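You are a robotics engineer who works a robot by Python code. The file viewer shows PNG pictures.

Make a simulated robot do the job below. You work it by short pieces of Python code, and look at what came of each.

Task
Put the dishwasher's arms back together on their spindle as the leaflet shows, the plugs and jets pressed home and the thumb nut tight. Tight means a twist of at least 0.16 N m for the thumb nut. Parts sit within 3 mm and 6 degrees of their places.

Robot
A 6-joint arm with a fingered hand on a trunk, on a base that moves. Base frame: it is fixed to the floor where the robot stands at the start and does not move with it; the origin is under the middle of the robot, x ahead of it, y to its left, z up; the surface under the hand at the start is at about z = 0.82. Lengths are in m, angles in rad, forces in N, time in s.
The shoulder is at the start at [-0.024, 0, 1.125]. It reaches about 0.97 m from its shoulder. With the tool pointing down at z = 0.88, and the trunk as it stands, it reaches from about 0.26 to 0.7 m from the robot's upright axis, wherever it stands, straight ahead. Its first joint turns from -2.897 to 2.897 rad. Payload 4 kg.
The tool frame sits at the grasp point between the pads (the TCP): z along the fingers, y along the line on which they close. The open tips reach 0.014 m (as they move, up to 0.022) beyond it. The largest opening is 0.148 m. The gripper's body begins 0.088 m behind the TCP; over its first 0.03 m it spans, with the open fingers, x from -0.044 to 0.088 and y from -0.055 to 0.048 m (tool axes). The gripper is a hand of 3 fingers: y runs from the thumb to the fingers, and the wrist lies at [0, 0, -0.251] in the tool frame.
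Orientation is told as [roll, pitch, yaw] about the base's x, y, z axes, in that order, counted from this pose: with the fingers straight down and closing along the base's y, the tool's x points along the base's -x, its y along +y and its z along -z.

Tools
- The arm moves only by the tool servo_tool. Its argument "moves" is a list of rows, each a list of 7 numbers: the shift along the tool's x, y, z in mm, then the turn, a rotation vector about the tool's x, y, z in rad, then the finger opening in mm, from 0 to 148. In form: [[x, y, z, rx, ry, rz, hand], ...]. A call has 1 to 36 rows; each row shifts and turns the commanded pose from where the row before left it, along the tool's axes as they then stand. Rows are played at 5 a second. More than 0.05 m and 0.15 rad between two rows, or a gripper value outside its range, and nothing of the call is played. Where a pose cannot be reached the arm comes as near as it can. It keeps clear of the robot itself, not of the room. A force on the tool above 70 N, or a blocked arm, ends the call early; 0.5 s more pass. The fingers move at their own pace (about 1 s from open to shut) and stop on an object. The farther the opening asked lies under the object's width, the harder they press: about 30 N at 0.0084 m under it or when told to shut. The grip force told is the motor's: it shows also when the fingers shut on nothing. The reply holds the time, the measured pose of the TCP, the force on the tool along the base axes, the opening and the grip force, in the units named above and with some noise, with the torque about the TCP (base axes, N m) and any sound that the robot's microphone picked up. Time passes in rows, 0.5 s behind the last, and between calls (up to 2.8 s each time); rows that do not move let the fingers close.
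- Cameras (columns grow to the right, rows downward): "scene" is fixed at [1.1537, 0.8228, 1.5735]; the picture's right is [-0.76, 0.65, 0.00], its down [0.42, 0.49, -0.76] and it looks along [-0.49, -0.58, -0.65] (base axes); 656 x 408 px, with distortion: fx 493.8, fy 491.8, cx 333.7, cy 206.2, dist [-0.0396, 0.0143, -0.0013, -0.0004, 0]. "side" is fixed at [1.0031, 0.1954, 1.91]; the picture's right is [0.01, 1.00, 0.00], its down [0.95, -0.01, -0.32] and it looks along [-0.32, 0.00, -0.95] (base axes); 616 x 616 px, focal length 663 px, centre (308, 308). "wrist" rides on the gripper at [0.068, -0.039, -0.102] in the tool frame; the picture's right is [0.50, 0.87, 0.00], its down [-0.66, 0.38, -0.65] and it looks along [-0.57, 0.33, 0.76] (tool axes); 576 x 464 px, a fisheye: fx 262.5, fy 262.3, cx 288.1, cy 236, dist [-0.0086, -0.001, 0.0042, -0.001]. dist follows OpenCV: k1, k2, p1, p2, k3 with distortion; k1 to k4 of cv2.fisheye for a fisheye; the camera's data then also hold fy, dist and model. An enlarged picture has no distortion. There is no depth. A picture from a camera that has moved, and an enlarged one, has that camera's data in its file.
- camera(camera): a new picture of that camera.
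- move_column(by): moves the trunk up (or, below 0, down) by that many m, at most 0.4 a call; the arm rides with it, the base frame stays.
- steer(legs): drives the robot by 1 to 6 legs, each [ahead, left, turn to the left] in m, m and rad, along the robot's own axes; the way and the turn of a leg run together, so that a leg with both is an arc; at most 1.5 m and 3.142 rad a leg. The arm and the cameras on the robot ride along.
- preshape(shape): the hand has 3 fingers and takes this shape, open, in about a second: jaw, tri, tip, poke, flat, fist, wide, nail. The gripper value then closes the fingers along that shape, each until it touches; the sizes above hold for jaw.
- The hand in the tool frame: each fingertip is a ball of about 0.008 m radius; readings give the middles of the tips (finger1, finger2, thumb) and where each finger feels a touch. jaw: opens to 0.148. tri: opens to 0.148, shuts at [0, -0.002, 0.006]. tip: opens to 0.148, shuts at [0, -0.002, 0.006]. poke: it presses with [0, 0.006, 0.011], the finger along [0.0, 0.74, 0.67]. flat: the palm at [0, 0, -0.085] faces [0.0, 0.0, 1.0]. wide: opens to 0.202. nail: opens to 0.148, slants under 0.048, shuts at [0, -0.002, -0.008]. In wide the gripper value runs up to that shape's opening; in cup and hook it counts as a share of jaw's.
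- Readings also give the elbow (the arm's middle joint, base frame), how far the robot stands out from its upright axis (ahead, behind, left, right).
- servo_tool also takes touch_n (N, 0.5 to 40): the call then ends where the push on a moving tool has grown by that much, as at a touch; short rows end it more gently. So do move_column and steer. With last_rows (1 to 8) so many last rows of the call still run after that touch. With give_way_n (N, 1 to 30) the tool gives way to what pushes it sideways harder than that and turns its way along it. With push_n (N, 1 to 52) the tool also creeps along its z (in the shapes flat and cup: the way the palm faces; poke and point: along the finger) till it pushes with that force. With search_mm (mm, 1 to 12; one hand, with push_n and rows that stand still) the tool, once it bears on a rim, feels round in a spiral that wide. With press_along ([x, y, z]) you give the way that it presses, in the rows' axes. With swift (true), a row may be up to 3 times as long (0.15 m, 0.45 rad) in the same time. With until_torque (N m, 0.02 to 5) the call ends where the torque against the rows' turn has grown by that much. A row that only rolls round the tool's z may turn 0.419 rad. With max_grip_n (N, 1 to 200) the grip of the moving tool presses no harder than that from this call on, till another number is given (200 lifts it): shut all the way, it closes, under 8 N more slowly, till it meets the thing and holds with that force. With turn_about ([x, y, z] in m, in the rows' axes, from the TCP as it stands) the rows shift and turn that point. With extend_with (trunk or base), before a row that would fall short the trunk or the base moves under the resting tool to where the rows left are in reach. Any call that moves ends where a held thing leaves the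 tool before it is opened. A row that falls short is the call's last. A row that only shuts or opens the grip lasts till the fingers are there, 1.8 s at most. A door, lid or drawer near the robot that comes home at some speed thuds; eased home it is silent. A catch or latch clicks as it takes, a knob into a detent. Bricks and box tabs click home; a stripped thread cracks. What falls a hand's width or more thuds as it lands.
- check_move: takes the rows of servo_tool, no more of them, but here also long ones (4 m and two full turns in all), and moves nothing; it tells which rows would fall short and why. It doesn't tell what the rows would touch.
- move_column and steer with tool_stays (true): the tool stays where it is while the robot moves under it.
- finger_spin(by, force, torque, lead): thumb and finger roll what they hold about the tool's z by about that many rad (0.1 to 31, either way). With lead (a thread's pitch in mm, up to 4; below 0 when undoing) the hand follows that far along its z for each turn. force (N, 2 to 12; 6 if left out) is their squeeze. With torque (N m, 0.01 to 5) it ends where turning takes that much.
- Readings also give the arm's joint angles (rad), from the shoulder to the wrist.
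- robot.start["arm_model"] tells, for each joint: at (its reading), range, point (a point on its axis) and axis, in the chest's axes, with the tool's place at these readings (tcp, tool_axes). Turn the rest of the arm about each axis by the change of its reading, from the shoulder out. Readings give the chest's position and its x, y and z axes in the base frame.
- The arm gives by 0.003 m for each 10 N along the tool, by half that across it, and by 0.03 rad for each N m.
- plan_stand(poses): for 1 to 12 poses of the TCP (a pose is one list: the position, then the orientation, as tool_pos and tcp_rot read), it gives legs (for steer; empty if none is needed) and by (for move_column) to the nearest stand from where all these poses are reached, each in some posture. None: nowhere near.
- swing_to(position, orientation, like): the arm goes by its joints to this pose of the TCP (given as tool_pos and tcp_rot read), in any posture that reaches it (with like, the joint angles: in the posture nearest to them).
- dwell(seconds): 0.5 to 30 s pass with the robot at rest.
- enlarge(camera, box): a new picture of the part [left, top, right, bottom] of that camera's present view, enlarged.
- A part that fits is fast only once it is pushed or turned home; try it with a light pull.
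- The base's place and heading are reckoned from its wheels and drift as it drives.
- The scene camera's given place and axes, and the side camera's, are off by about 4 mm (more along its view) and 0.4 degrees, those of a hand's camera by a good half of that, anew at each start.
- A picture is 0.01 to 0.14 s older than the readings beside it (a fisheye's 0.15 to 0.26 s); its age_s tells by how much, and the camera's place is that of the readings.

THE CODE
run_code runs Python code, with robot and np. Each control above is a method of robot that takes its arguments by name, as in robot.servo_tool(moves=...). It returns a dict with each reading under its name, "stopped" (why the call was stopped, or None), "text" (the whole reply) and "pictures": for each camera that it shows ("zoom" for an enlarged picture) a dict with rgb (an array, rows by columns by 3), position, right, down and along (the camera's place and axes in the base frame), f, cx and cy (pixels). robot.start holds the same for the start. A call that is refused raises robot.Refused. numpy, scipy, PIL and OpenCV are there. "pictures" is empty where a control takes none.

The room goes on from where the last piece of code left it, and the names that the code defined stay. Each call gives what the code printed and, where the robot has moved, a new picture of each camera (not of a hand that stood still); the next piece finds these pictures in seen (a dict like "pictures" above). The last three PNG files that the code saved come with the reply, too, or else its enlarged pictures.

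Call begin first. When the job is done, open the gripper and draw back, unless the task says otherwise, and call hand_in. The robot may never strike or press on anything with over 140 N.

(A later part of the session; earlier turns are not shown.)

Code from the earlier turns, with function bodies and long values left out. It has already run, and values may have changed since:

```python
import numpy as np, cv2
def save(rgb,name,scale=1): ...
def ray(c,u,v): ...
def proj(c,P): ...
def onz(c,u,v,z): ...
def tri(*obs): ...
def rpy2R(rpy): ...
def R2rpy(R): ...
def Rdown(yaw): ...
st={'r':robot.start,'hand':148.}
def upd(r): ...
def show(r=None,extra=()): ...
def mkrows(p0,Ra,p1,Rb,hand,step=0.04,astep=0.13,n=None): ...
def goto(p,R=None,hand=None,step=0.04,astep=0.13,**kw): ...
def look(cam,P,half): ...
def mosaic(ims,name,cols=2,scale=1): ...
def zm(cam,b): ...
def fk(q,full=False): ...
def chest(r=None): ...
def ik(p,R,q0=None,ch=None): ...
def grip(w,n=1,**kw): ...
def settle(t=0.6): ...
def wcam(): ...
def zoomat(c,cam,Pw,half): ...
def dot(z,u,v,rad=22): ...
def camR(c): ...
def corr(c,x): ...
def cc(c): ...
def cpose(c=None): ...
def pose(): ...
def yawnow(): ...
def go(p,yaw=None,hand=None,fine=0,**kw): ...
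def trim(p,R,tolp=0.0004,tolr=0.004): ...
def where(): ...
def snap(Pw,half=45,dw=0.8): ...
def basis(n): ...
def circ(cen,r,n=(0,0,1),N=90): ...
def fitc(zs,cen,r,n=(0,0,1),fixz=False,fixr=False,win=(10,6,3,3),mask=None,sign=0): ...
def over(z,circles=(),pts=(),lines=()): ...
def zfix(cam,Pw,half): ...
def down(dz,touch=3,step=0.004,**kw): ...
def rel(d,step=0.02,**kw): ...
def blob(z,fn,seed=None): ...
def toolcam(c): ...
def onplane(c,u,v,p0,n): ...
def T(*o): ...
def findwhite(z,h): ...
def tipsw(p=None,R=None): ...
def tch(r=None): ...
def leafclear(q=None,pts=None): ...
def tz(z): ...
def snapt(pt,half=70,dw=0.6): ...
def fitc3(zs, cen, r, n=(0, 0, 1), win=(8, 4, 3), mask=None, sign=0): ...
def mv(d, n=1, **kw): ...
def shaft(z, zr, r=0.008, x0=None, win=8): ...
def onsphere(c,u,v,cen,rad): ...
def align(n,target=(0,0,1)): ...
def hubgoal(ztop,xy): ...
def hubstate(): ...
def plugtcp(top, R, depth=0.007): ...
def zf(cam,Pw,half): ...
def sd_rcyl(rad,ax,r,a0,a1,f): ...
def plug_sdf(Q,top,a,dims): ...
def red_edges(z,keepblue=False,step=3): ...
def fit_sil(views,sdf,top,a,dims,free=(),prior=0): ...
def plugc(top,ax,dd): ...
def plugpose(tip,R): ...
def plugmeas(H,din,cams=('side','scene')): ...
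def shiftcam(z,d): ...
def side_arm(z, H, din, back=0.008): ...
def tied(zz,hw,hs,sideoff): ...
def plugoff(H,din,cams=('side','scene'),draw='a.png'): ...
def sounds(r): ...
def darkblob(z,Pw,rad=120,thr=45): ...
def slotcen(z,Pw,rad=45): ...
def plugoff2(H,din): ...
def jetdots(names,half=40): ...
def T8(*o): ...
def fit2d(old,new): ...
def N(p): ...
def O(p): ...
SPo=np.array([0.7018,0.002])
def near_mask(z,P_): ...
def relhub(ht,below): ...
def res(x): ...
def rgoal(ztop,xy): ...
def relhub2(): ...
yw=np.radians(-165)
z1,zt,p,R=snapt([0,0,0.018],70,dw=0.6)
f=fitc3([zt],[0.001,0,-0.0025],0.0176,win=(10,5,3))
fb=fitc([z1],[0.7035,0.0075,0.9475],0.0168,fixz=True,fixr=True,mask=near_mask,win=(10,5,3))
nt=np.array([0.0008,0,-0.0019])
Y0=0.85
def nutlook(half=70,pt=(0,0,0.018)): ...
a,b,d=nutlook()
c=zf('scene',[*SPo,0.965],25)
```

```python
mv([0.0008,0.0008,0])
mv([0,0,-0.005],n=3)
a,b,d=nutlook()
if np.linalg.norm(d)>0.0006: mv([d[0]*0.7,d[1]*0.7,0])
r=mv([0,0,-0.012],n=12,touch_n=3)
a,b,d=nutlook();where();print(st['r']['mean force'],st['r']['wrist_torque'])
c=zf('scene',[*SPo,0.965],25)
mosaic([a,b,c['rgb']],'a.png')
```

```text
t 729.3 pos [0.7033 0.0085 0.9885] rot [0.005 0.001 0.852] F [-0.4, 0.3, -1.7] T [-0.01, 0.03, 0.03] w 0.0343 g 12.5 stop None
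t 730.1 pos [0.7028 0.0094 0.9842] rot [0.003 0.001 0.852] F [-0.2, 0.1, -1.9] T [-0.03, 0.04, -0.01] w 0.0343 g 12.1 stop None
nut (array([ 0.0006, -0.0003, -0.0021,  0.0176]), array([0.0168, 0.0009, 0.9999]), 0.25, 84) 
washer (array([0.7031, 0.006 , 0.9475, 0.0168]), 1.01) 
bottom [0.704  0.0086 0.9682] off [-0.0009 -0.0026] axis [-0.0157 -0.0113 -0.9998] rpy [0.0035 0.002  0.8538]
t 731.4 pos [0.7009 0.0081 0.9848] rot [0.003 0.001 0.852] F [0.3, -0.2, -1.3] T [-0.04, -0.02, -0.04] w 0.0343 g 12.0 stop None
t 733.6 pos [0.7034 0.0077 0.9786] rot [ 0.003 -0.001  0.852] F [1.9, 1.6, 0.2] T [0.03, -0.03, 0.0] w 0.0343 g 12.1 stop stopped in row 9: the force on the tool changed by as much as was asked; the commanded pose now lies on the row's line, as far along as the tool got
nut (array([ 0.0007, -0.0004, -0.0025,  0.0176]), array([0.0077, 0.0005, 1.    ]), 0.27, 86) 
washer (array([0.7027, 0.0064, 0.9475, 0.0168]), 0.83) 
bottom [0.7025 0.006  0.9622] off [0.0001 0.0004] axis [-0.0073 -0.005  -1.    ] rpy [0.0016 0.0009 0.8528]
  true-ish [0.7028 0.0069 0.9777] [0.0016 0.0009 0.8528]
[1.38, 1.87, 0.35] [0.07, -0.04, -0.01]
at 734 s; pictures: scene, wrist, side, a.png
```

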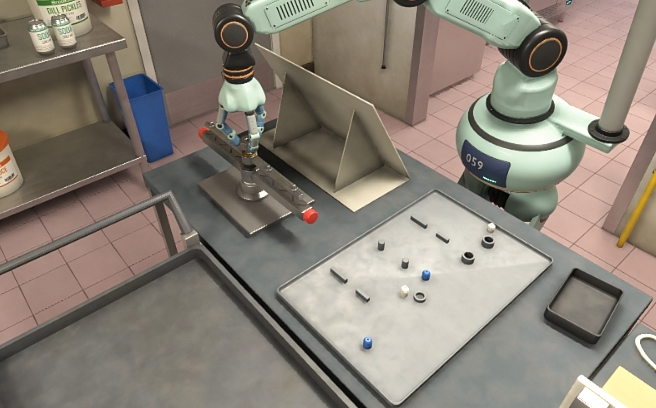

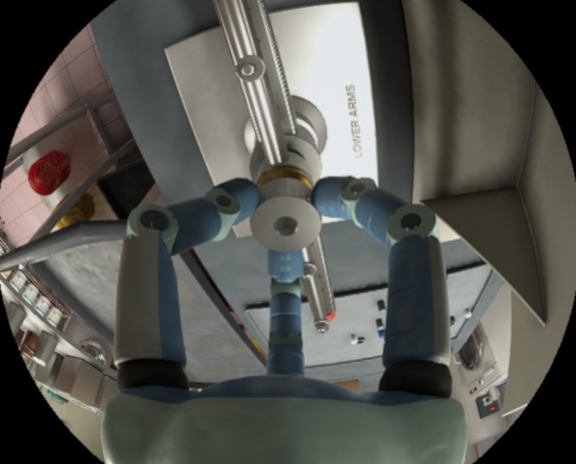

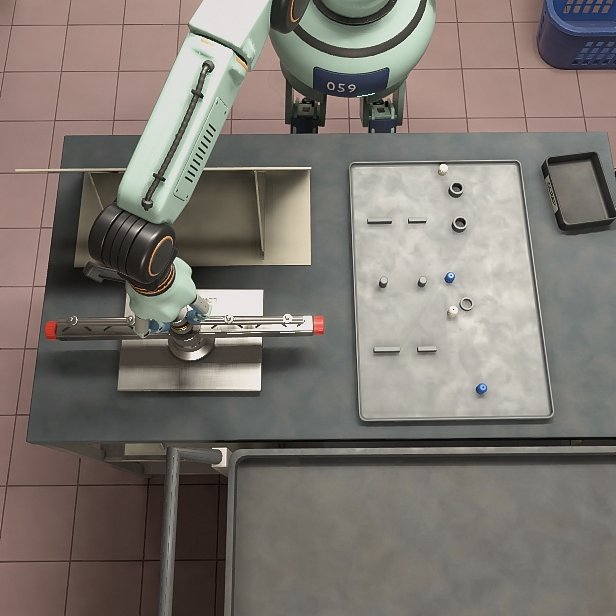

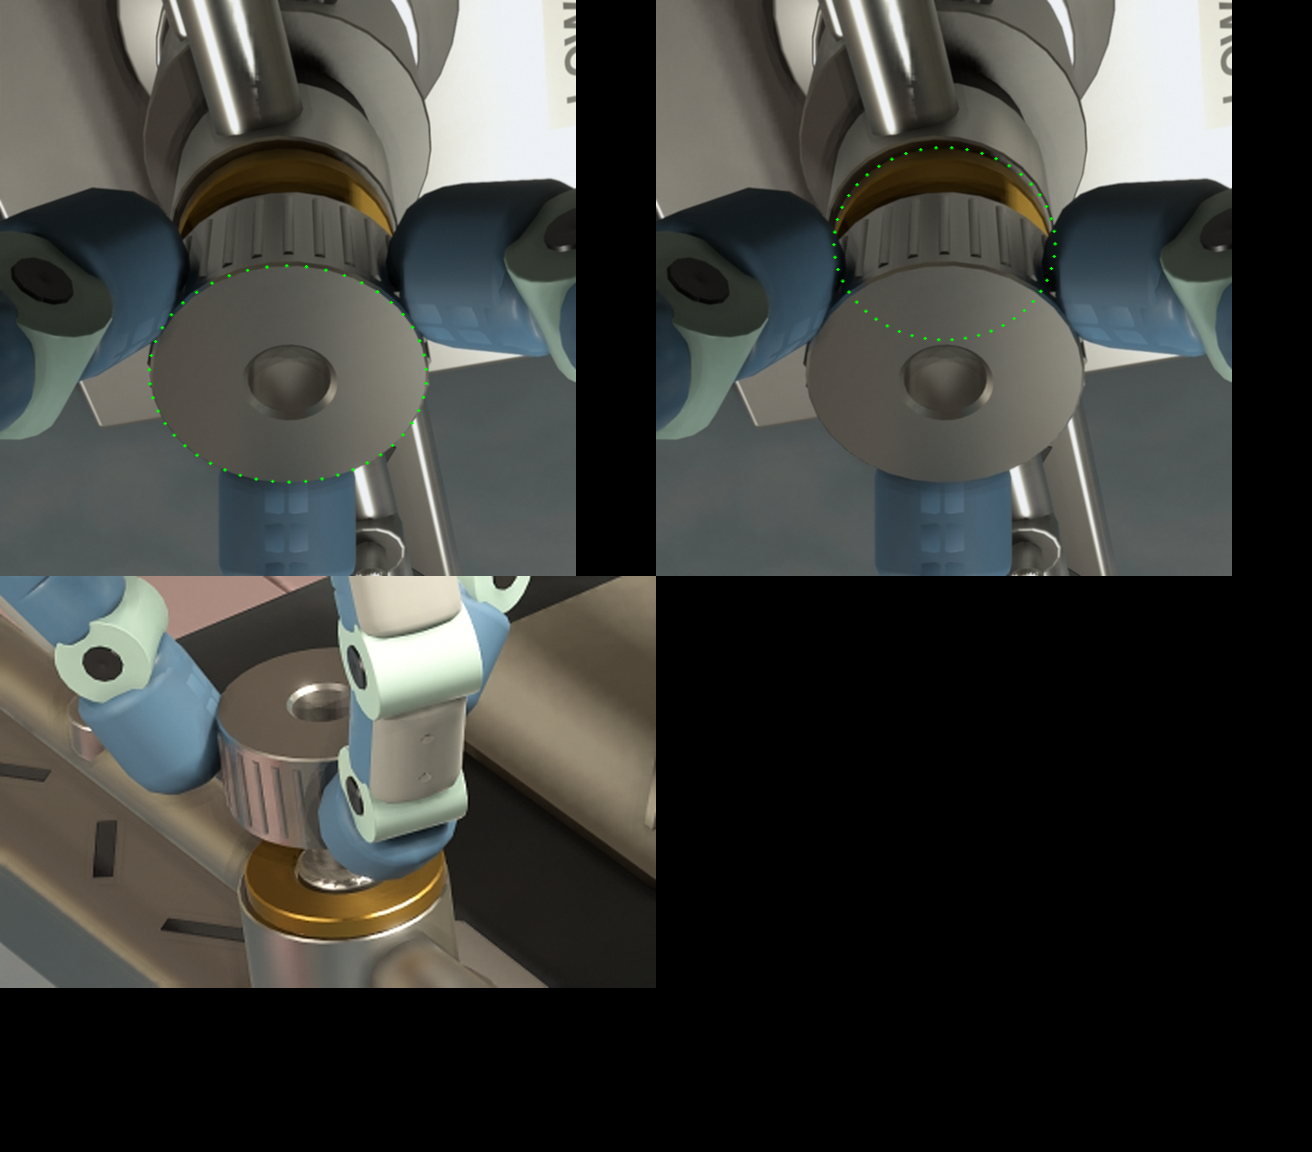

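```python
mv([0.0005,0.0007,0]);r=settle(0.6);print(r['mean force']);where()
r=mv([0,0,-0.008],n=10,touch_n=3)
a,b,d=nutlook();where();print(st['r']['mean force'],st['r']['wrist_torque'],sounds(r))
c=zf('scene',[*SPo,0.965],25)
mosaic([a,b,c['rgb']],'a.png')
```

```text
t 735.1 pos [0.7032 0.0076 0.9789] rot [-0.001  0.     0.853] F [0.0, 0.5, 0.0] T [0.0, -0.02, -0.04] w 0.0343 g 11.7 stop None
[0.16, -0.07, 0.39]
  true-ish [0.703  0.0073 0.978 ] [-0.0021  0.0011  0.8524]
t 738.0 pos [0.7033 0.008  0.9712] rot [-0.001  0.     0.853] F [0.5, -0.2, 1.6] T [0.01, 0.01, -0.01] w 0.0343 g 11.8 stop None
nut (array([ 0.0008, -0.0003, -0.0026,  0.0176]), array([0.0217, 0.0055, 0.9997]), 0.36, 86) 
washer (array([0.7034, 0.0082, 0.9475, 0.0168]), 0.91) 
bottom [0.7033 0.0061 0.9548] off [0.0002 0.0021] axis [-0.0155 -0.0165 -0.9997] rpy [-0.0046  0.0009  0.8525]
  true-ish [0.7038 0.0072 0.9702] [-0.0046  0.0009  0.8525]
[0.64, 0.6, 1.98] [0.0, -0.02, -0.02] None
at 739 s; pictures: scene, wrist, side, a.png
```

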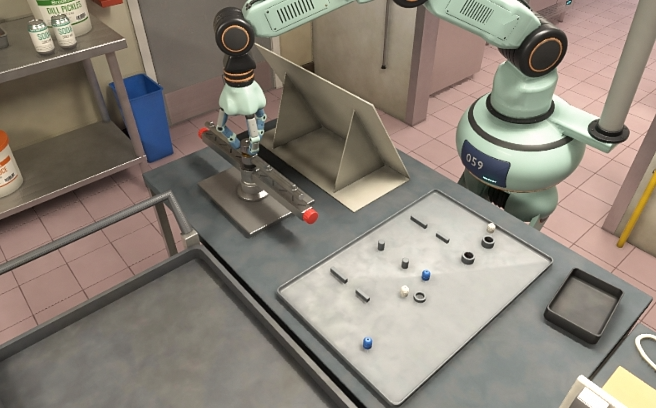

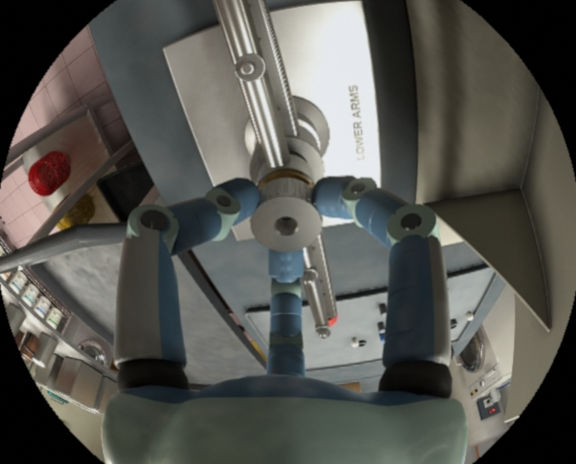

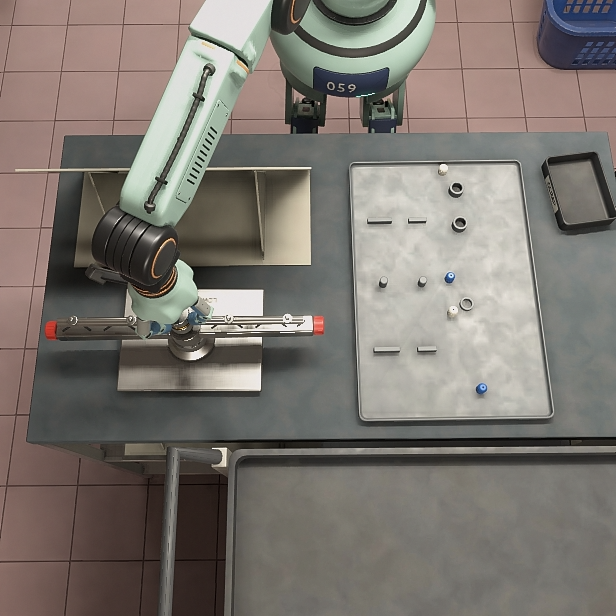

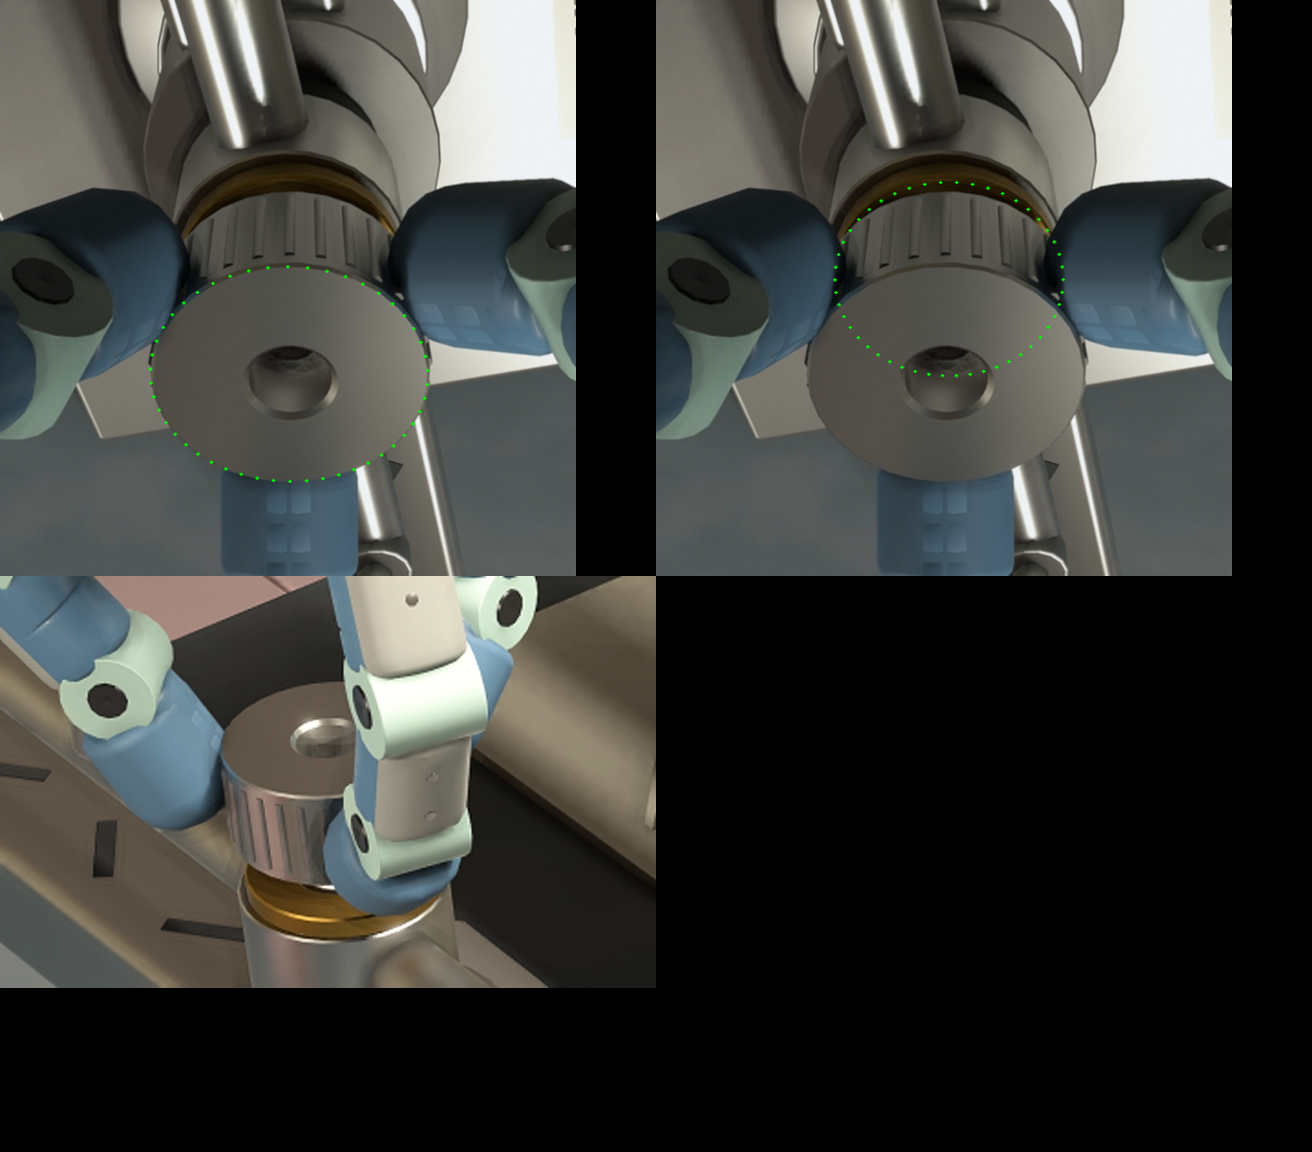

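```python
def turn(a,n,**kw):
    r=upd(robot.servo_tool(moves=[[0,0,0,0,0,a/n,float(st['hand'])]]*n,**kw))
    r2=settle(0.5);p,R=pose()
    print('t',r2['clock'],'p',np.round(p,4),'q7',r2['joint angles'][-1],'F',r2['mean force'],'T',r['wrist_torque'],r2['wrist_torque'],'w',r2['width'],'stop',r['stopped'],sounds(r))
    return r
for k in range(4):
    r=turn(1.4,10,push_n=2.5,until_torque=0.12,turn_about=[0.0005,-0.0003,0])
    if r['stopped']: break
z1,zt,p,R=snapt([0,0,0.005],70,dw=0)
f=fitc3([zt],nt,0.0176,win=(8,5,3));print(f,p+R@f[0][:3])
c=zf('scene',[*SPo,0.965],25)
mosaic([over(zt,[(f[0],f[1])]),c['rgb']],'a.png')
```

```text
t 741.7 p [0.7029 0.0064 0.9722] q7 -1.464 F [-0.75, 0.23, 1.68] T [0.0, -0.02, 0.05] [0.0, 0.04, 0.01] w 0.0333 stop None None
t 744.6 p [0.7033 0.0065 0.9698] q7 -0.068 F [-0.16, 3.37, 0.38] T [-0.01, -0.06, 0.03] [0.02, -0.03, 0.01] w 0.034 stop None None
t 747.6 p [0.7032 0.0086 0.9697] q7 1.339 F [0.96, 1.97, 1.89] T [0.0, -0.01, 0.03] [0.03, -0.03, 0.04] w 0.0345 stop None None
t 750.5 p [0.703  0.0079 0.9692] q7 2.737 F [0.78, 0.1, 0.2] T [-0.01, -0.02, -0.01] [-0.05, 0.0, 0.05] w 0.0332 stop None None
(array([-0.0004, -0.0002, -0.0015,  0.0176]), array([-0.0011,  0.0065,  1.    ]), 0.2, 89) [0.7032 0.0083 0.9707]
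at 751 s; pictures: scene, wrist, side, a.png
```

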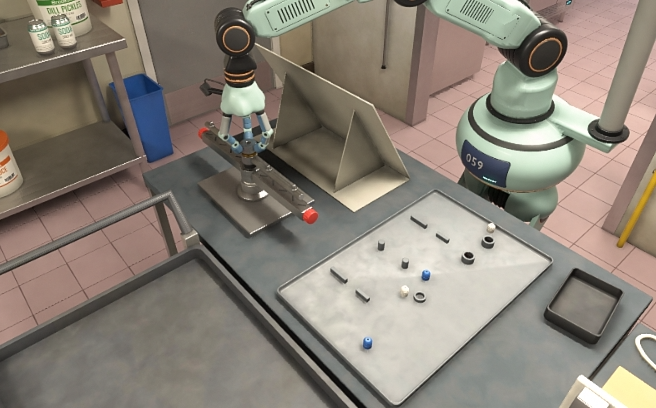

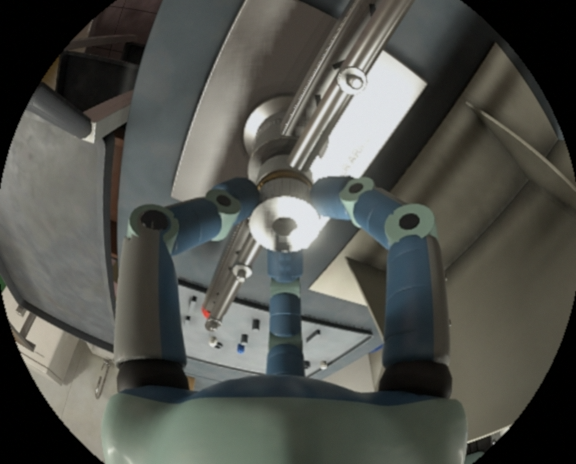

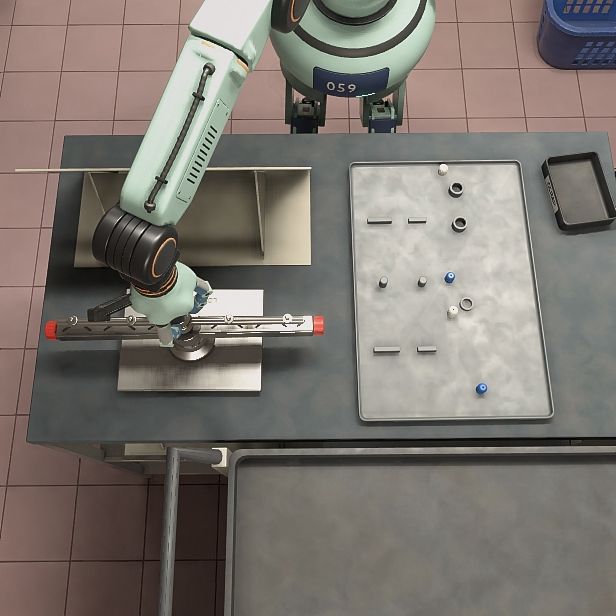

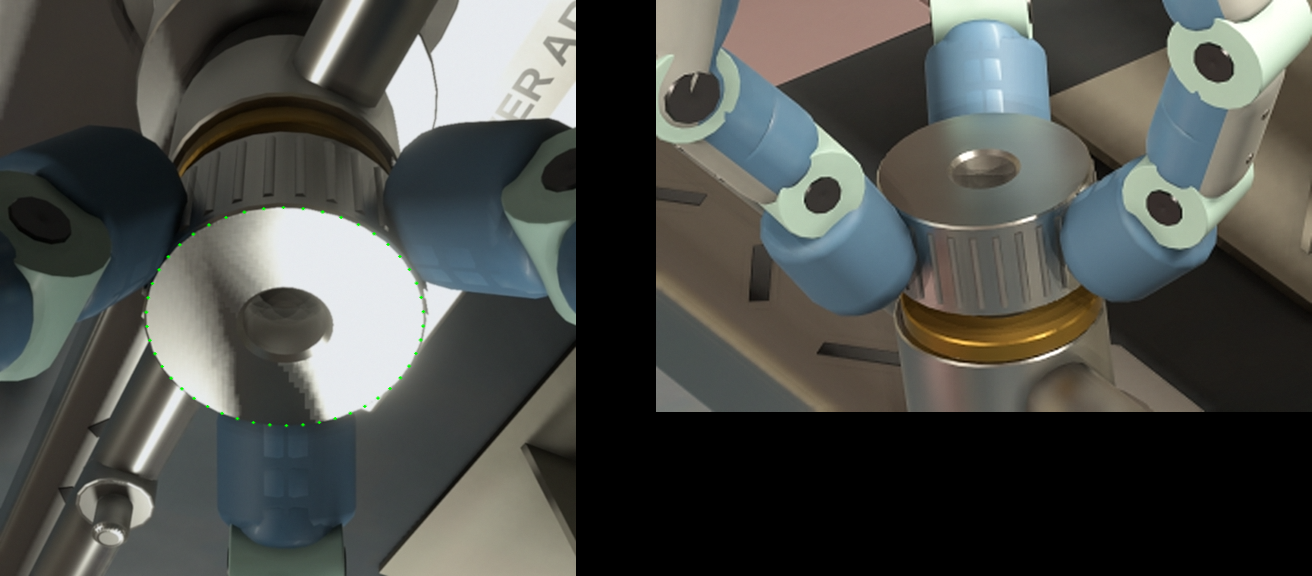

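```python
r=mv([0,0,0.0025],n=5,touch_n=3);r=settle(0.6);print(r['mean force']);p,R=where()
z1,zt,p,R=snapt([0,0,0.005],70,dw=0)
f=fitc3([zt],nt,0.0176,win=(8,5,3));print(f,p+R@f[0][:3])
```

```text
t 752.2 pos [0.7023 0.0091 0.97  ] rot [-0.004  0.002  1.535] F [0.0, -0.2, -0.9] T [-0.03, 0.0, -0.01] w 0.033 g 11.4 stop stopped in row 5: the force on the tool changed by as much as was asked; the commanded pose now lies on the row's line, as far along as the tool got
[-0.38, -0.33, -1.27]
  true-ish [0.7032 0.0079 0.9694] [-0.0039  0.0016  1.5356]
(array([-0.0004, -0.    , -0.0013,  0.0176]), array([0.0001, 0.0059, 1.    ]), 0.21, 89) [0.7032 0.0083 0.9707]
at 753 s; pictures: scene, wrist, side, 1793_zoom.png
```

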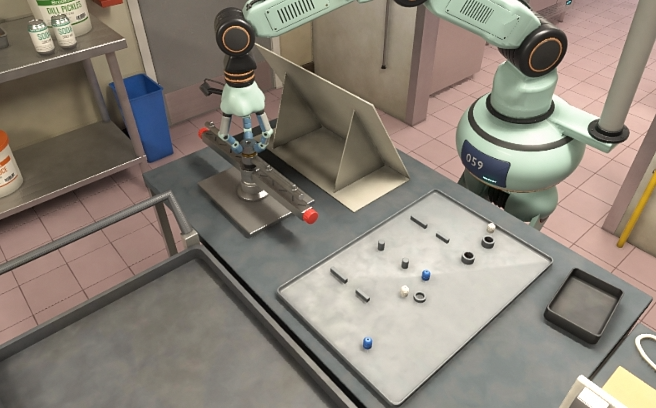

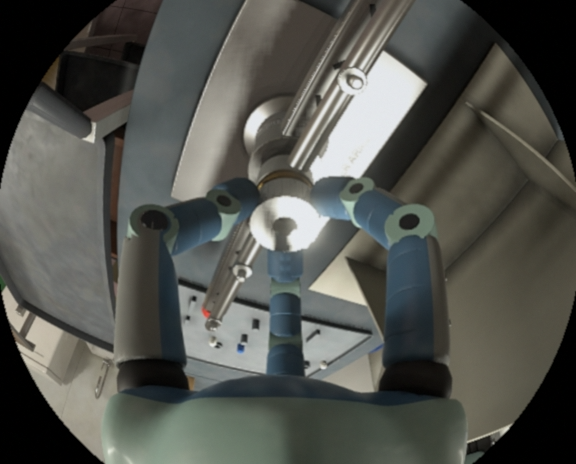

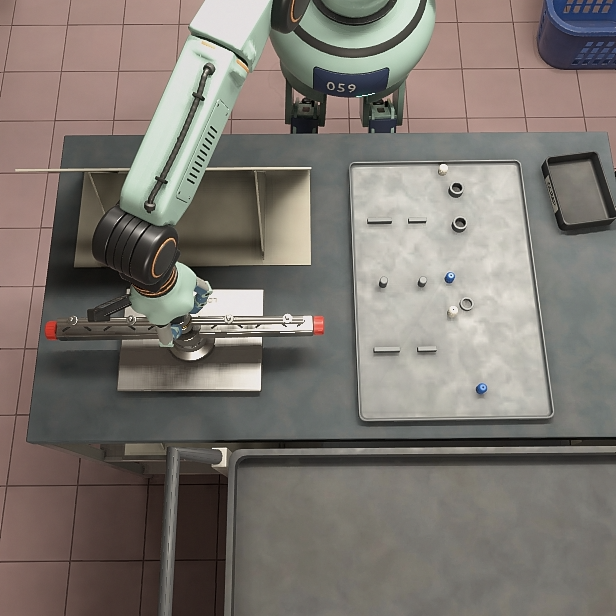

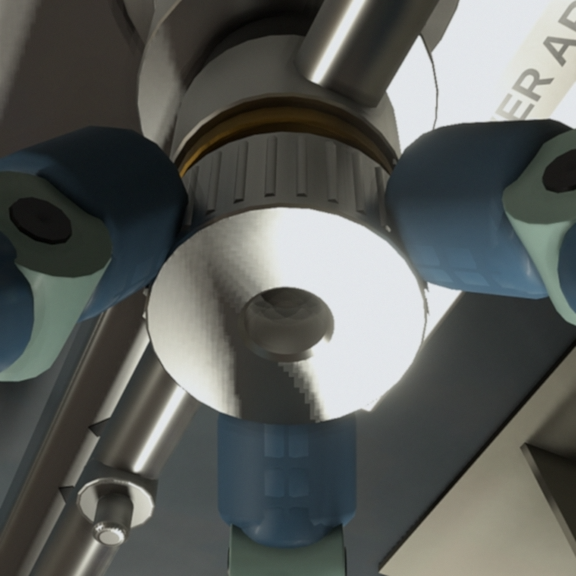

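```python
def back(a=5.6):
    grip(46,2)
    n=int(np.ceil(a/0.35))
    r=upd(robot.servo_tool(moves=[[0,0,0,0,0,-a/n,46.]]*n));settle(0.5)
    p,R=where();print(st['r']['joint angles'][-1]);return p,R
p,R=back()
st['yaw']=Y0
goto(np.array([0.7033,0.0076,0.9692]),Rdown(Y0));settle(0.5);where()
r=grip(0,4,max_grip_n=15);r=settle(0.5);print(r['mean force'],r['touch'])
for k in range(4):
    r=turn(1.4,10,push_n=2,until_torque=0.12)
    if r['stopped']: break
z1,zt,p,R=snapt([0,0,0.005],70,dw=0)
f=fitc3([zt],nt,0.0176,win=(8,5,3));print(f,p+R@f[0][:3])
c=zf('scene',[*SPo,0.965],25)
mosaic([over(zt,[(f[0],f[1])]),c['rgb']],'a.png')
```

```text
true-ish [0.7028 0.0074 0.9707] [0.0008 0.0012 0.8475]
-2.857
t 758.5 pos [0.7024 0.0083 0.9691] rot [0.001 0.002 0.857] F [0.0, 0.0, 0.9] T [0.02, -0.01, -0.01] w 0.0465 g 0.0 stop None
  true-ish [0.702  0.0077 0.9688] [0.0018 0.0019 0.8557]
[-0.18, 0.4, -0.27] [[0.0154, 0.0089, 0.0057], [-0.0149, 0.0082, 0.0046], [0.0003, -0.0175, 0.0048]]
t 764.3 p [0.7036 0.0074 0.9674] q7 -1.464 F [0.39, 0.57, 0.85] T [0.02, 0.01, 0.04] [0.02, 0.04, 0.0] w 0.0323 stop None None
t 767.2 p [0.7034 0.0082 0.9664] q7 -0.066 F [0.58, -0.63, 2.25] T [-0.02, 0.02, 0.03] [0.03, -0.02, 0.05] w 0.0325 stop None None
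t 770.2 p [0.7037 0.0078 0.9674] q7 1.34 F [-0.33, -0.47, 2.33] T [0.02, 0.04, 0.06] [-0.04, 0.01, 0.04] w 0.0325 stop None None
t 773.1 p [0.704  0.0071 0.9662] q7 2.733 F [0.18, 0.02, 2.43] T [-0.02, 0.01, 0.04] [0.04, 0.03, 0.05] w 0.0325 stop None None
(array([ 0.0006, -0.0004, -0.0051,  0.0176]), array([-0.0169, -0.0194,  0.9997]), 0.53, 88) [0.7044 0.0065 0.9712]
at 773 s; pictures: scene, wrist, side, a.png
```

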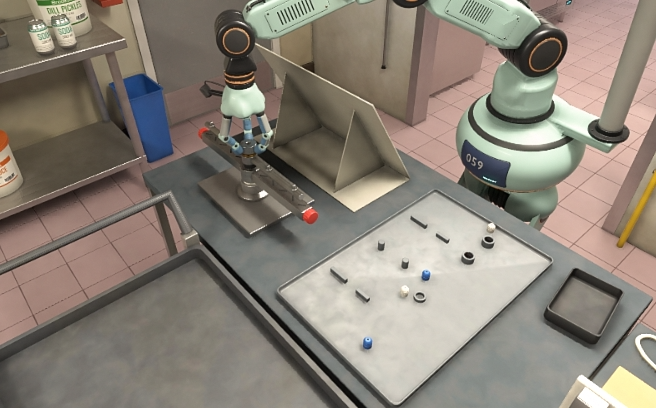

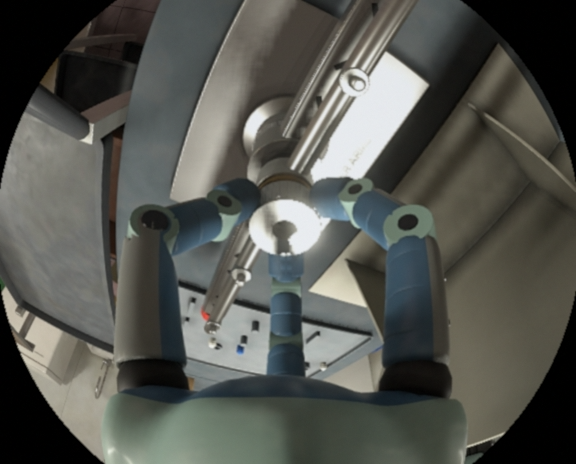

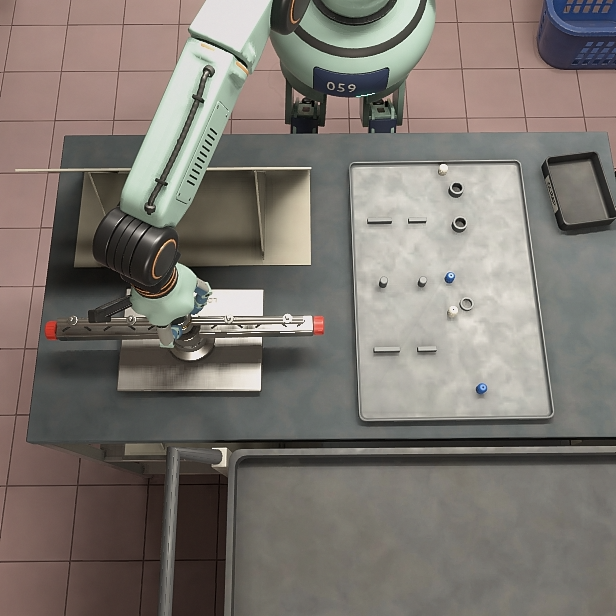

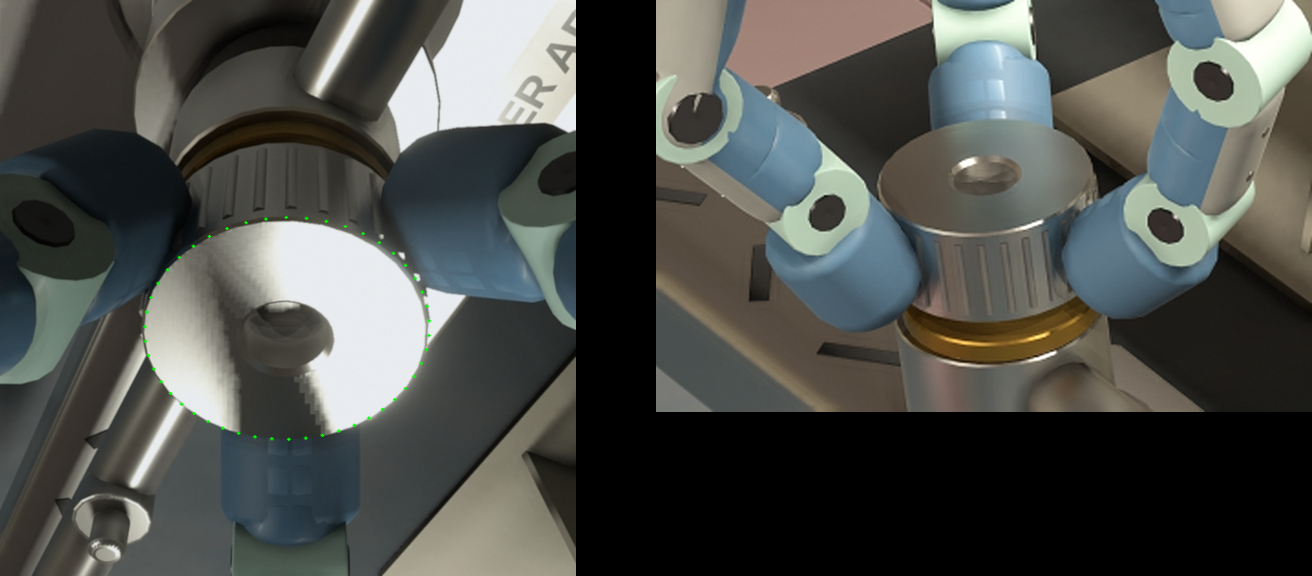

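```python
def hel(a,n,**kw):
    r=upd(robot.servo_tool(moves=[[0,0,1.5*a/n/(2*np.pi),0,0,a/n,float(st['hand'])]]*n,**kw))
    r2=settle(0.5);p,R=pose()
    print('t',r2['clock'],'p',np.round(p,4),'q7',r2['joint angles'][-1],'F',r2['mean force'],'T',r['wrist_torque'],r2['wrist_torque'],'w',r2['width'],'stop',r['stopped'],sounds(r))
    return r
p,R=back()
goto(np.array([0.7036,0.0076,0.9688]),Rdown(Y0));settle(0.5);where()
r=grip(0,4,max_grip_n=20);r=settle(0.5);print(r['mean force'],r['touch'])
for k in range(4):
    r=hel(1.4,14,until_torque=0.10)
    if r['stopped']: break
z1,zt,p,R=snapt([0,0,0.005],70,dw=0)
c=zf('scene',[*SPo,0.965],25)
mosaic([zt['rgb'],c['rgb']],'a.png');print(st['r']['text'])
```

```text
true-ish [0.7027 0.0079 0.9642] [-0.004  -0.0019  0.8549]
-2.868
t 779.0 pos [0.703  0.0083 0.9697] rot [-0.004 -0.001  0.855] F [0.5, 0.3, 0.3] T [-0.01, -0.01, 0.0] w 0.0469 g 0.0 stop None
  true-ish [0.7031 0.0082 0.971 ] [-0.0002 -0.0022  0.8568]
[-0.74, 0.01, -0.25] [[0.0152, 0.0088, 0.0042], [-0.0155, 0.0081, 0.0043], [0.001, -0.0167, 0.0047]]
t 785.5 p [0.7042 0.0071 0.9697] q7 -1.457 F [-4.5, -0.49, -0.07] T [-0.03, 0.01, 0.04] [-0.02, 0.04, 0.01] w 0.0333 stop None None
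t 789.1 p [0.7031 0.008  0.9689] q7 -0.058 F [-4.73, -0.56, -0.36] T [0.01, 0.07, 0.04] [-0.04, 0.07, 0.01] w 0.0329 stop None None
t 792.7 p [0.7029 0.0075 0.969 ] q7 1.344 F [-2.82, 2.0, -0.04] T [-0.03, 0.05, 0.03] [0.0, 0.03, 0.06] w 0.0327 stop None None
t 796.4 p [0.7039 0.0077 0.9689] q7 2.744 F [-2.22, 0.94, 0.23] T [0.01, 0.05, 0.02] [0.0, 0.06, 0.06] w 0.0321 stop None None
clock: 796.4
tool_pos: [0.7032, 0.0075, 0.9686]
tcp_rot: [0.002, 0.002, 1.53]
wrist_force: [-2.4, 1.2, 0.3]
mean force: [-2.22, 0.94, 0.23]
wrist_torque: [0.0, 0.06, 0.06]
width: 0.0321
gripper_force: 20.5
shape: tip
fingertips: [[0.0193, 0.0118, 0.0049], [-0.02, 0.0124, 0.0056], [-0.0007, -0.0214, 0.0045]]
touch: [[0.0156, 0.0095, 0.0052], [-0.016, 0.0095, 0.0043], [0.0013, -0.0167, 0.0045]]
joint angles: [0.428, 0.869, 0.0, 0.922, 0.056, 1.234, 2.744]
elbow: [0.3993, 0.1508, 1.2973]
trunk travel left (down, up): [-0.275, 0.042]
robot x, y, heading: [0.1096, 0.2754, 0.007]
stands out: [0.656, 0.278, 0.33, 0.368]
chest position: [0.0582, 0.2759, 1.1295]
chest axes: [[0.9912, 0.0061, -0.1323], [-0.0062, 1.0, 0.0], [0.1322, 0.0009, 0.9912]]
stops so far: 1
at 796 s; pictures: scene, wrist, side, a.png
```

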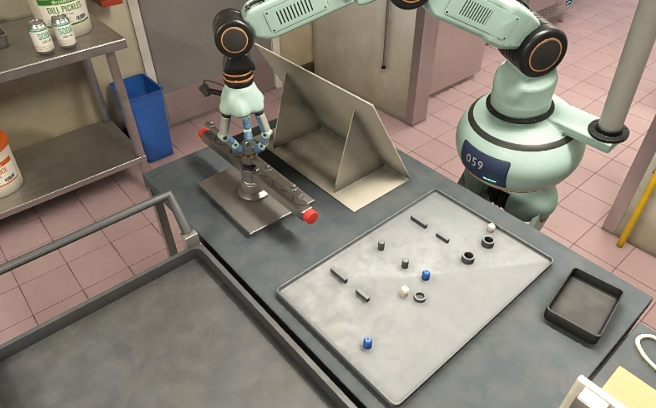

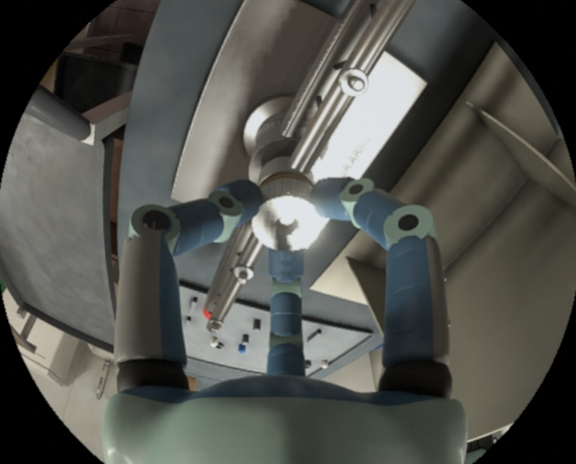

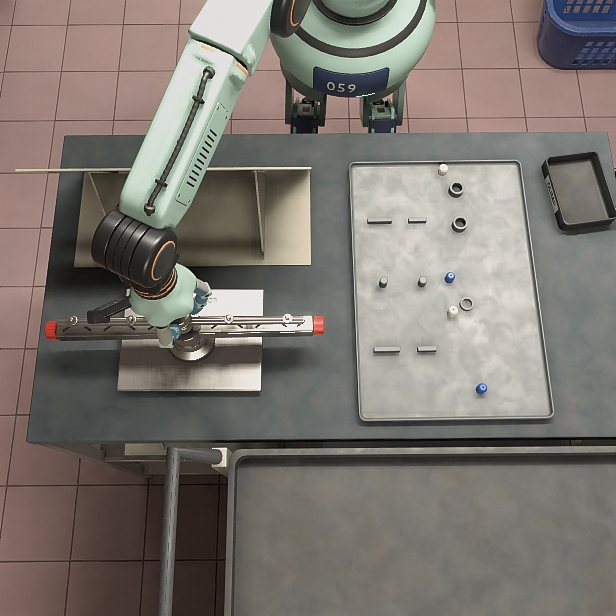

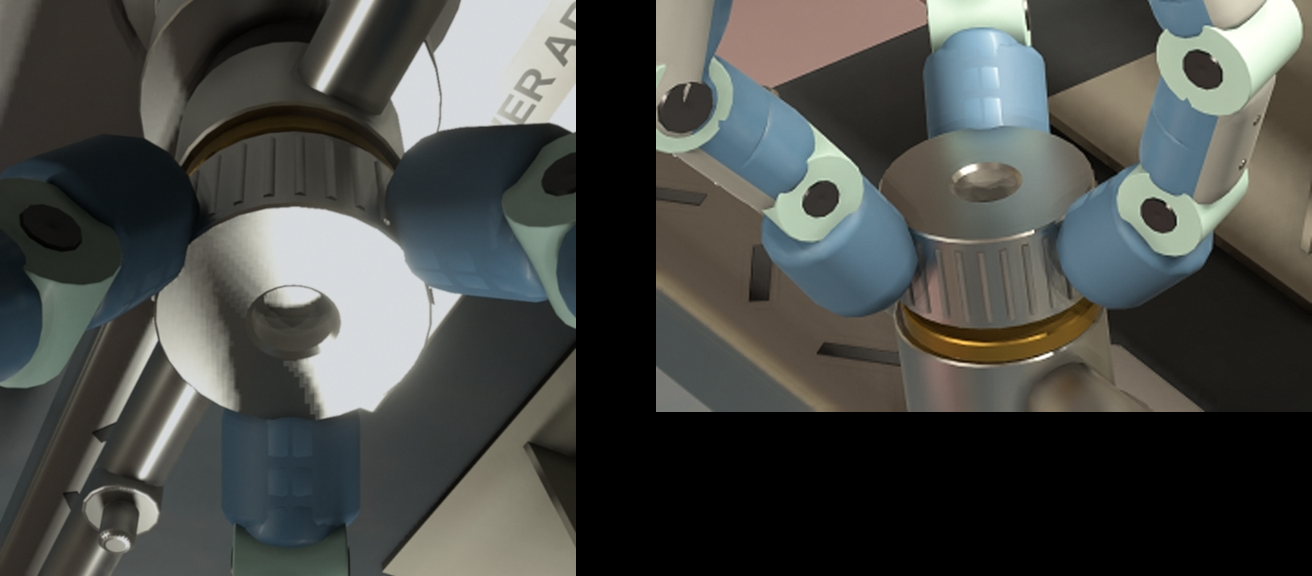

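```python
p,R=back()
mv([-0.001,0,-0.001]);settle(0.5);where()
r=grip(0,4,max_grip_n=28);r=settle(0.8);print(r['mean force'],r['touch'],r['wrist_torque'])
for k in range(5):
    r=hel(1.1,18,until_torque=0.12)
    if r['stopped']: break
z1,zt,p,R=snapt([0,0,0.005],70,dw=0)
c=zf('scene',[*SPo,0.965],25)
mosaic([zt['rgb'],c['rgb']],'a.png');print(r['text'])
```

```text
true-ish [0.7061 0.0072 0.9698] [0.0021 0.0035 0.8458]
-2.854
t 802.1 pos [0.7017 0.0071 0.9681] rot [0.004 0.003 0.846] F [-0.1, 0.8, 0.3] T [0.02, -0.06, -0.01] w 0.0446 g 0.0 stop None
  true-ish [0.7018 0.0078 0.9681] [0.0056 0.0044 0.8459]
[-0.08, -2.66, 0.02] [[0.0143, 0.0107, 0.0052], [-0.0175, 0.01, 0.0064], [-0.0005, -0.0171, 0.0052]] [0.02, -0.06, 0.0]
t 809.7 p [0.703  0.0054 0.968 ] q7 -1.761 F [-4.19, -0.6, 0.1] T [-0.01, 0.0, 0.01] [-0.03, 0.02, 0.06] w 0.0303 stop None None
t 814.1 p [0.7031 0.0078 0.9684] q7 -0.656 F [-3.0, 1.41, 0.15] T [0.03, 0.01, 0.03] [0.0, 0.04, 0.01] w 0.0304 stop None None
t 818.5 p [0.7034 0.0089 0.9673] q7 0.44 F [-0.86, 3.49, -0.32] T [0.04, -0.01, 0.04] [0.05, 0.0, 0.07] w 0.0302 stop None None
t 822.9 p [0.7046 0.008  0.9668] q7 1.534 F [0.96, 3.19, 0.07] T [0.04, -0.04, 0.01] [0.01, -0.07, 0.04] w 0.0302 stop None None
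t 827.3 p [0.7048 0.0067 0.9666] q7 2.634 F [0.85, -0.09, -1.91] T [0.01, -0.06, 0.05] [-0.04, -0.01, 0.04] w 0.0302 stop None None
clock: 826.8
tool_pos: [0.7038, 0.0083, 0.9674]
tcp_rot: [-0.003, -0.001, 1.636]
wrist_force: [0.5, 0.4, -2.2]
wrist_torque: [0.01, -0.06, 0.05]
width: 0.0302
gripper_force: 27.7
shape: tip
fingertips: [[0.0189, 0.011, 0.0048], [-0.0191, 0.0118, 0.0044], [0.0008, -0.0217, 0.0069]]
touch: [[0.0149, 0.0086, 0.006], [-0.0167, 0.0103, 0.0055], [-0.0018, -0.0168, 0.0063]]
joint angles: [0.429, 0.86, 0.0, 0.941, 0.061, 1.218, 2.635]
elbow: [0.3941, 0.1525, 1.3025]
joints allow a turn about the tool's z of: [0.349, -5.585]
trunk travel left (down, up): [-0.275, 0.042]
robot x, y, heading: [0.1096, 0.2754, 0.007]
stands out: [0.655, 0.277, 0.33, 0.365]
chest position: [0.058, 0.2749, 1.1289]
chest axes: [[0.9911, 0.0061, -0.133], [-0.0061, 1.0, 0.0003], [0.133, 0.0005, 0.9911]]
stops so far: 1
at 827 s; pictures: scene, wrist, side, a.png
```

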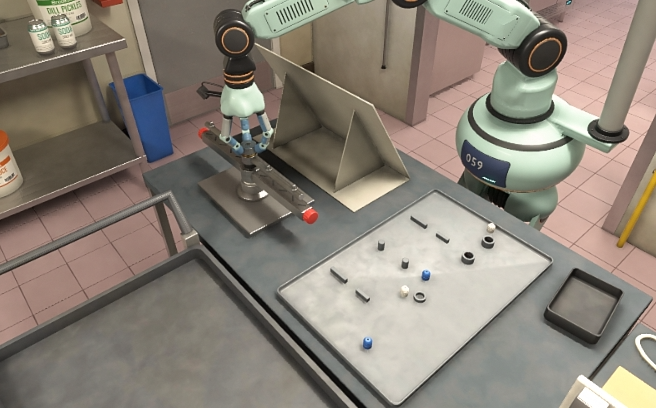

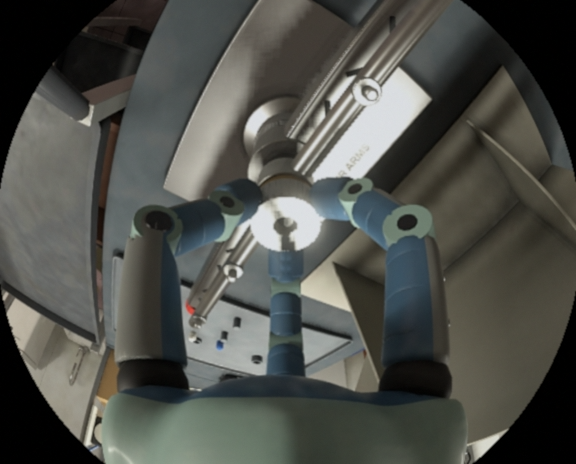

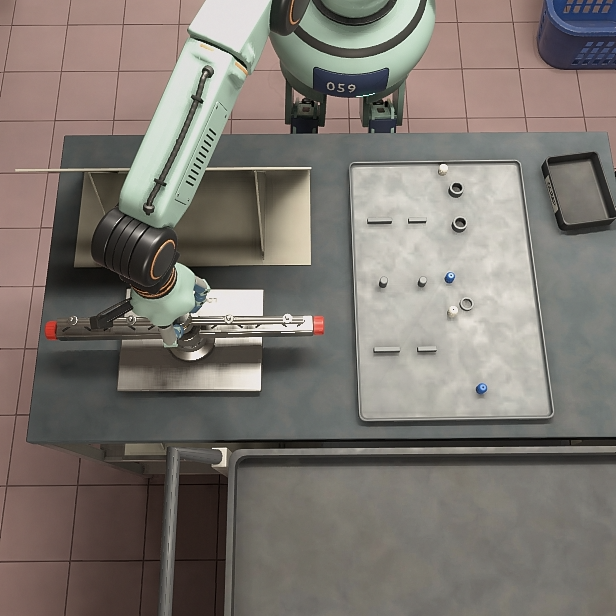

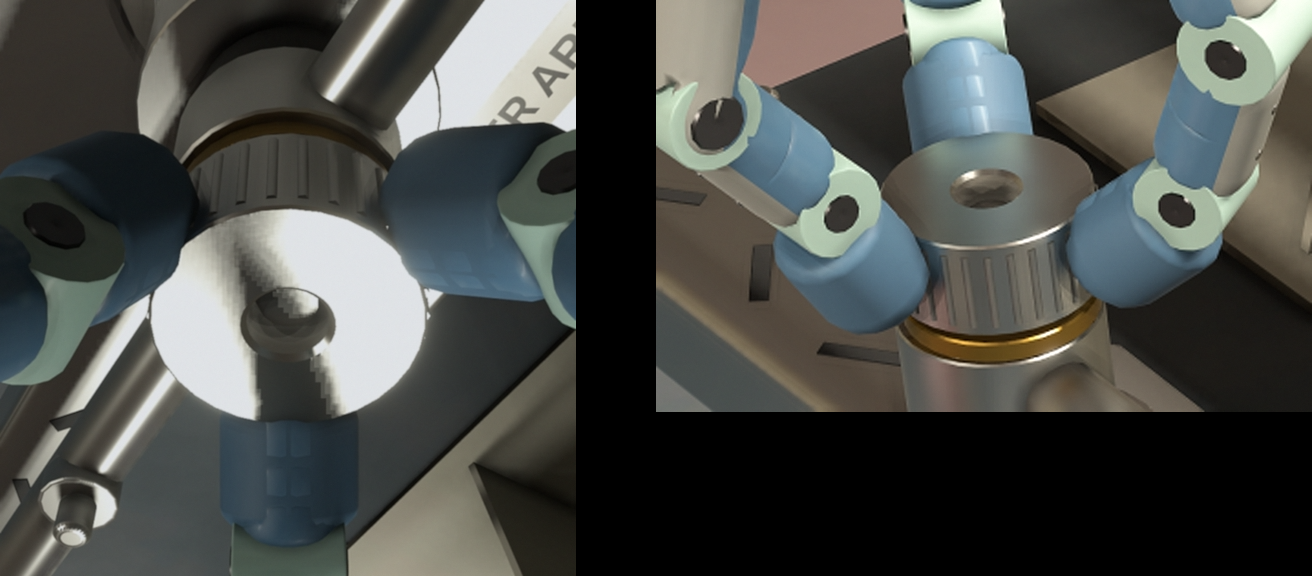

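```python
p,R=back(5.45)
goto(np.array([0.7030,0.0075,0.9658]),Rdown(0.8));settle(0.5);where()
r=grip(0,4,max_grip_n=28);r=settle(0.8);print(r['mean force'],r['touch'],r['wrist_torque'])
for k in range(5):
    r=hel(1.1,18,until_torque=0.12)
    if r['stopped']: break
z1,zt,p,R=snapt([0,0,0.005],70,dw=0)
c=zf('scene',[*SPo,0.965],25)
mosaic([zt['rgb'],c['rgb']],'a.png');print(r['text'])
```

```text
true-ish [0.7031 0.0087 0.9689] [ 0.004  -0.0001  0.8022]
-2.813
t 833.2 pos [0.7015 0.0072 0.9657] rot [-0.006 -0.001  0.803] F [-1.2, 0.6, 0.3] T [0.0, -0.01, -0.01] w 0.0458 g 0.1 stop None
  true-ish [0.702  0.0066 0.9658] [-0.0072  0.0001  0.8019]
[1.54, -0.28, -0.02] [[0.0147, 0.0099, 0.0062], [-0.0159, 0.0092, 0.005], [0.0012, -0.0176, 0.0056]] [-0.04, -0.04, 0.06]
t 840.4 p [0.7024 0.007  0.9656] q7 -1.712 F [-3.2, 2.52, -0.16] T [0.01, 0.03, 0.05] [0.0, 0.03, 0.03] w 0.0286 stop None None
t 844.9 p [0.7038 0.0083 0.9657] q7 -0.606 F [-2.36, 3.88, 0.18] T [0.05, -0.01, 0.02] [0.02, 0.0, 0.05] w 0.0286 stop None None
t 847.8 p [0.7026 0.008  0.964 ] q7 -0.113 F [-0.94, 1.22, -0.01] T [-0.01, 0.02, 0.15] [0.03, 0.03, 0.17] w 0.0286 stop stopped in row 9: the torque grew by the amount asked; the commanded pose is now the measured one None
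clock: 847.3
tool_pos: [0.7013, 0.0081, 0.9653]
tcp_rot: [-0.001, -0.003, -1.896]
wrist_force: [-0.5, 1.7, -0.1]
wrist_torque: [-0.01, 0.02, 0.15]
width: 0.0286
gripper_force: 28.3
shape: tip
fingertips: [[0.02, 0.0105, 0.0046], [-0.0192, 0.011, 0.0057], [0.0, -0.0207, 0.0063]]
touch: [[0.0156, 0.0098, 0.0046], [-0.0154, 0.0092, 0.0057], [0.0012, -0.0178, 0.0054]]
joint angles: [0.428, 0.866, 0.0, 0.941, 0.054, 1.216, -0.112]
elbow: [0.3976, 0.1506, 1.3033]
joints allow a turn about the tool's z of: [2.967, -2.793]
trunk travel left (down, up): [-0.275, 0.042]
robot x, y, heading: [0.1097, 0.2753, 0.007]
stands out: [0.642, 0.278, 0.33, 0.335]
chest position: [0.0574, 0.2765, 1.1294]
chest axes: [[0.9912, 0.0061, -0.1321], [-0.0061, 1.0, 0.0], [0.1321, 0.0009, 0.9912]]
stops so far: 1
stopped in row 9: the torque grew by the amount asked; the commanded pose is now the measured one
at 848 s; pictures: scene, wrist, side, a.png
```

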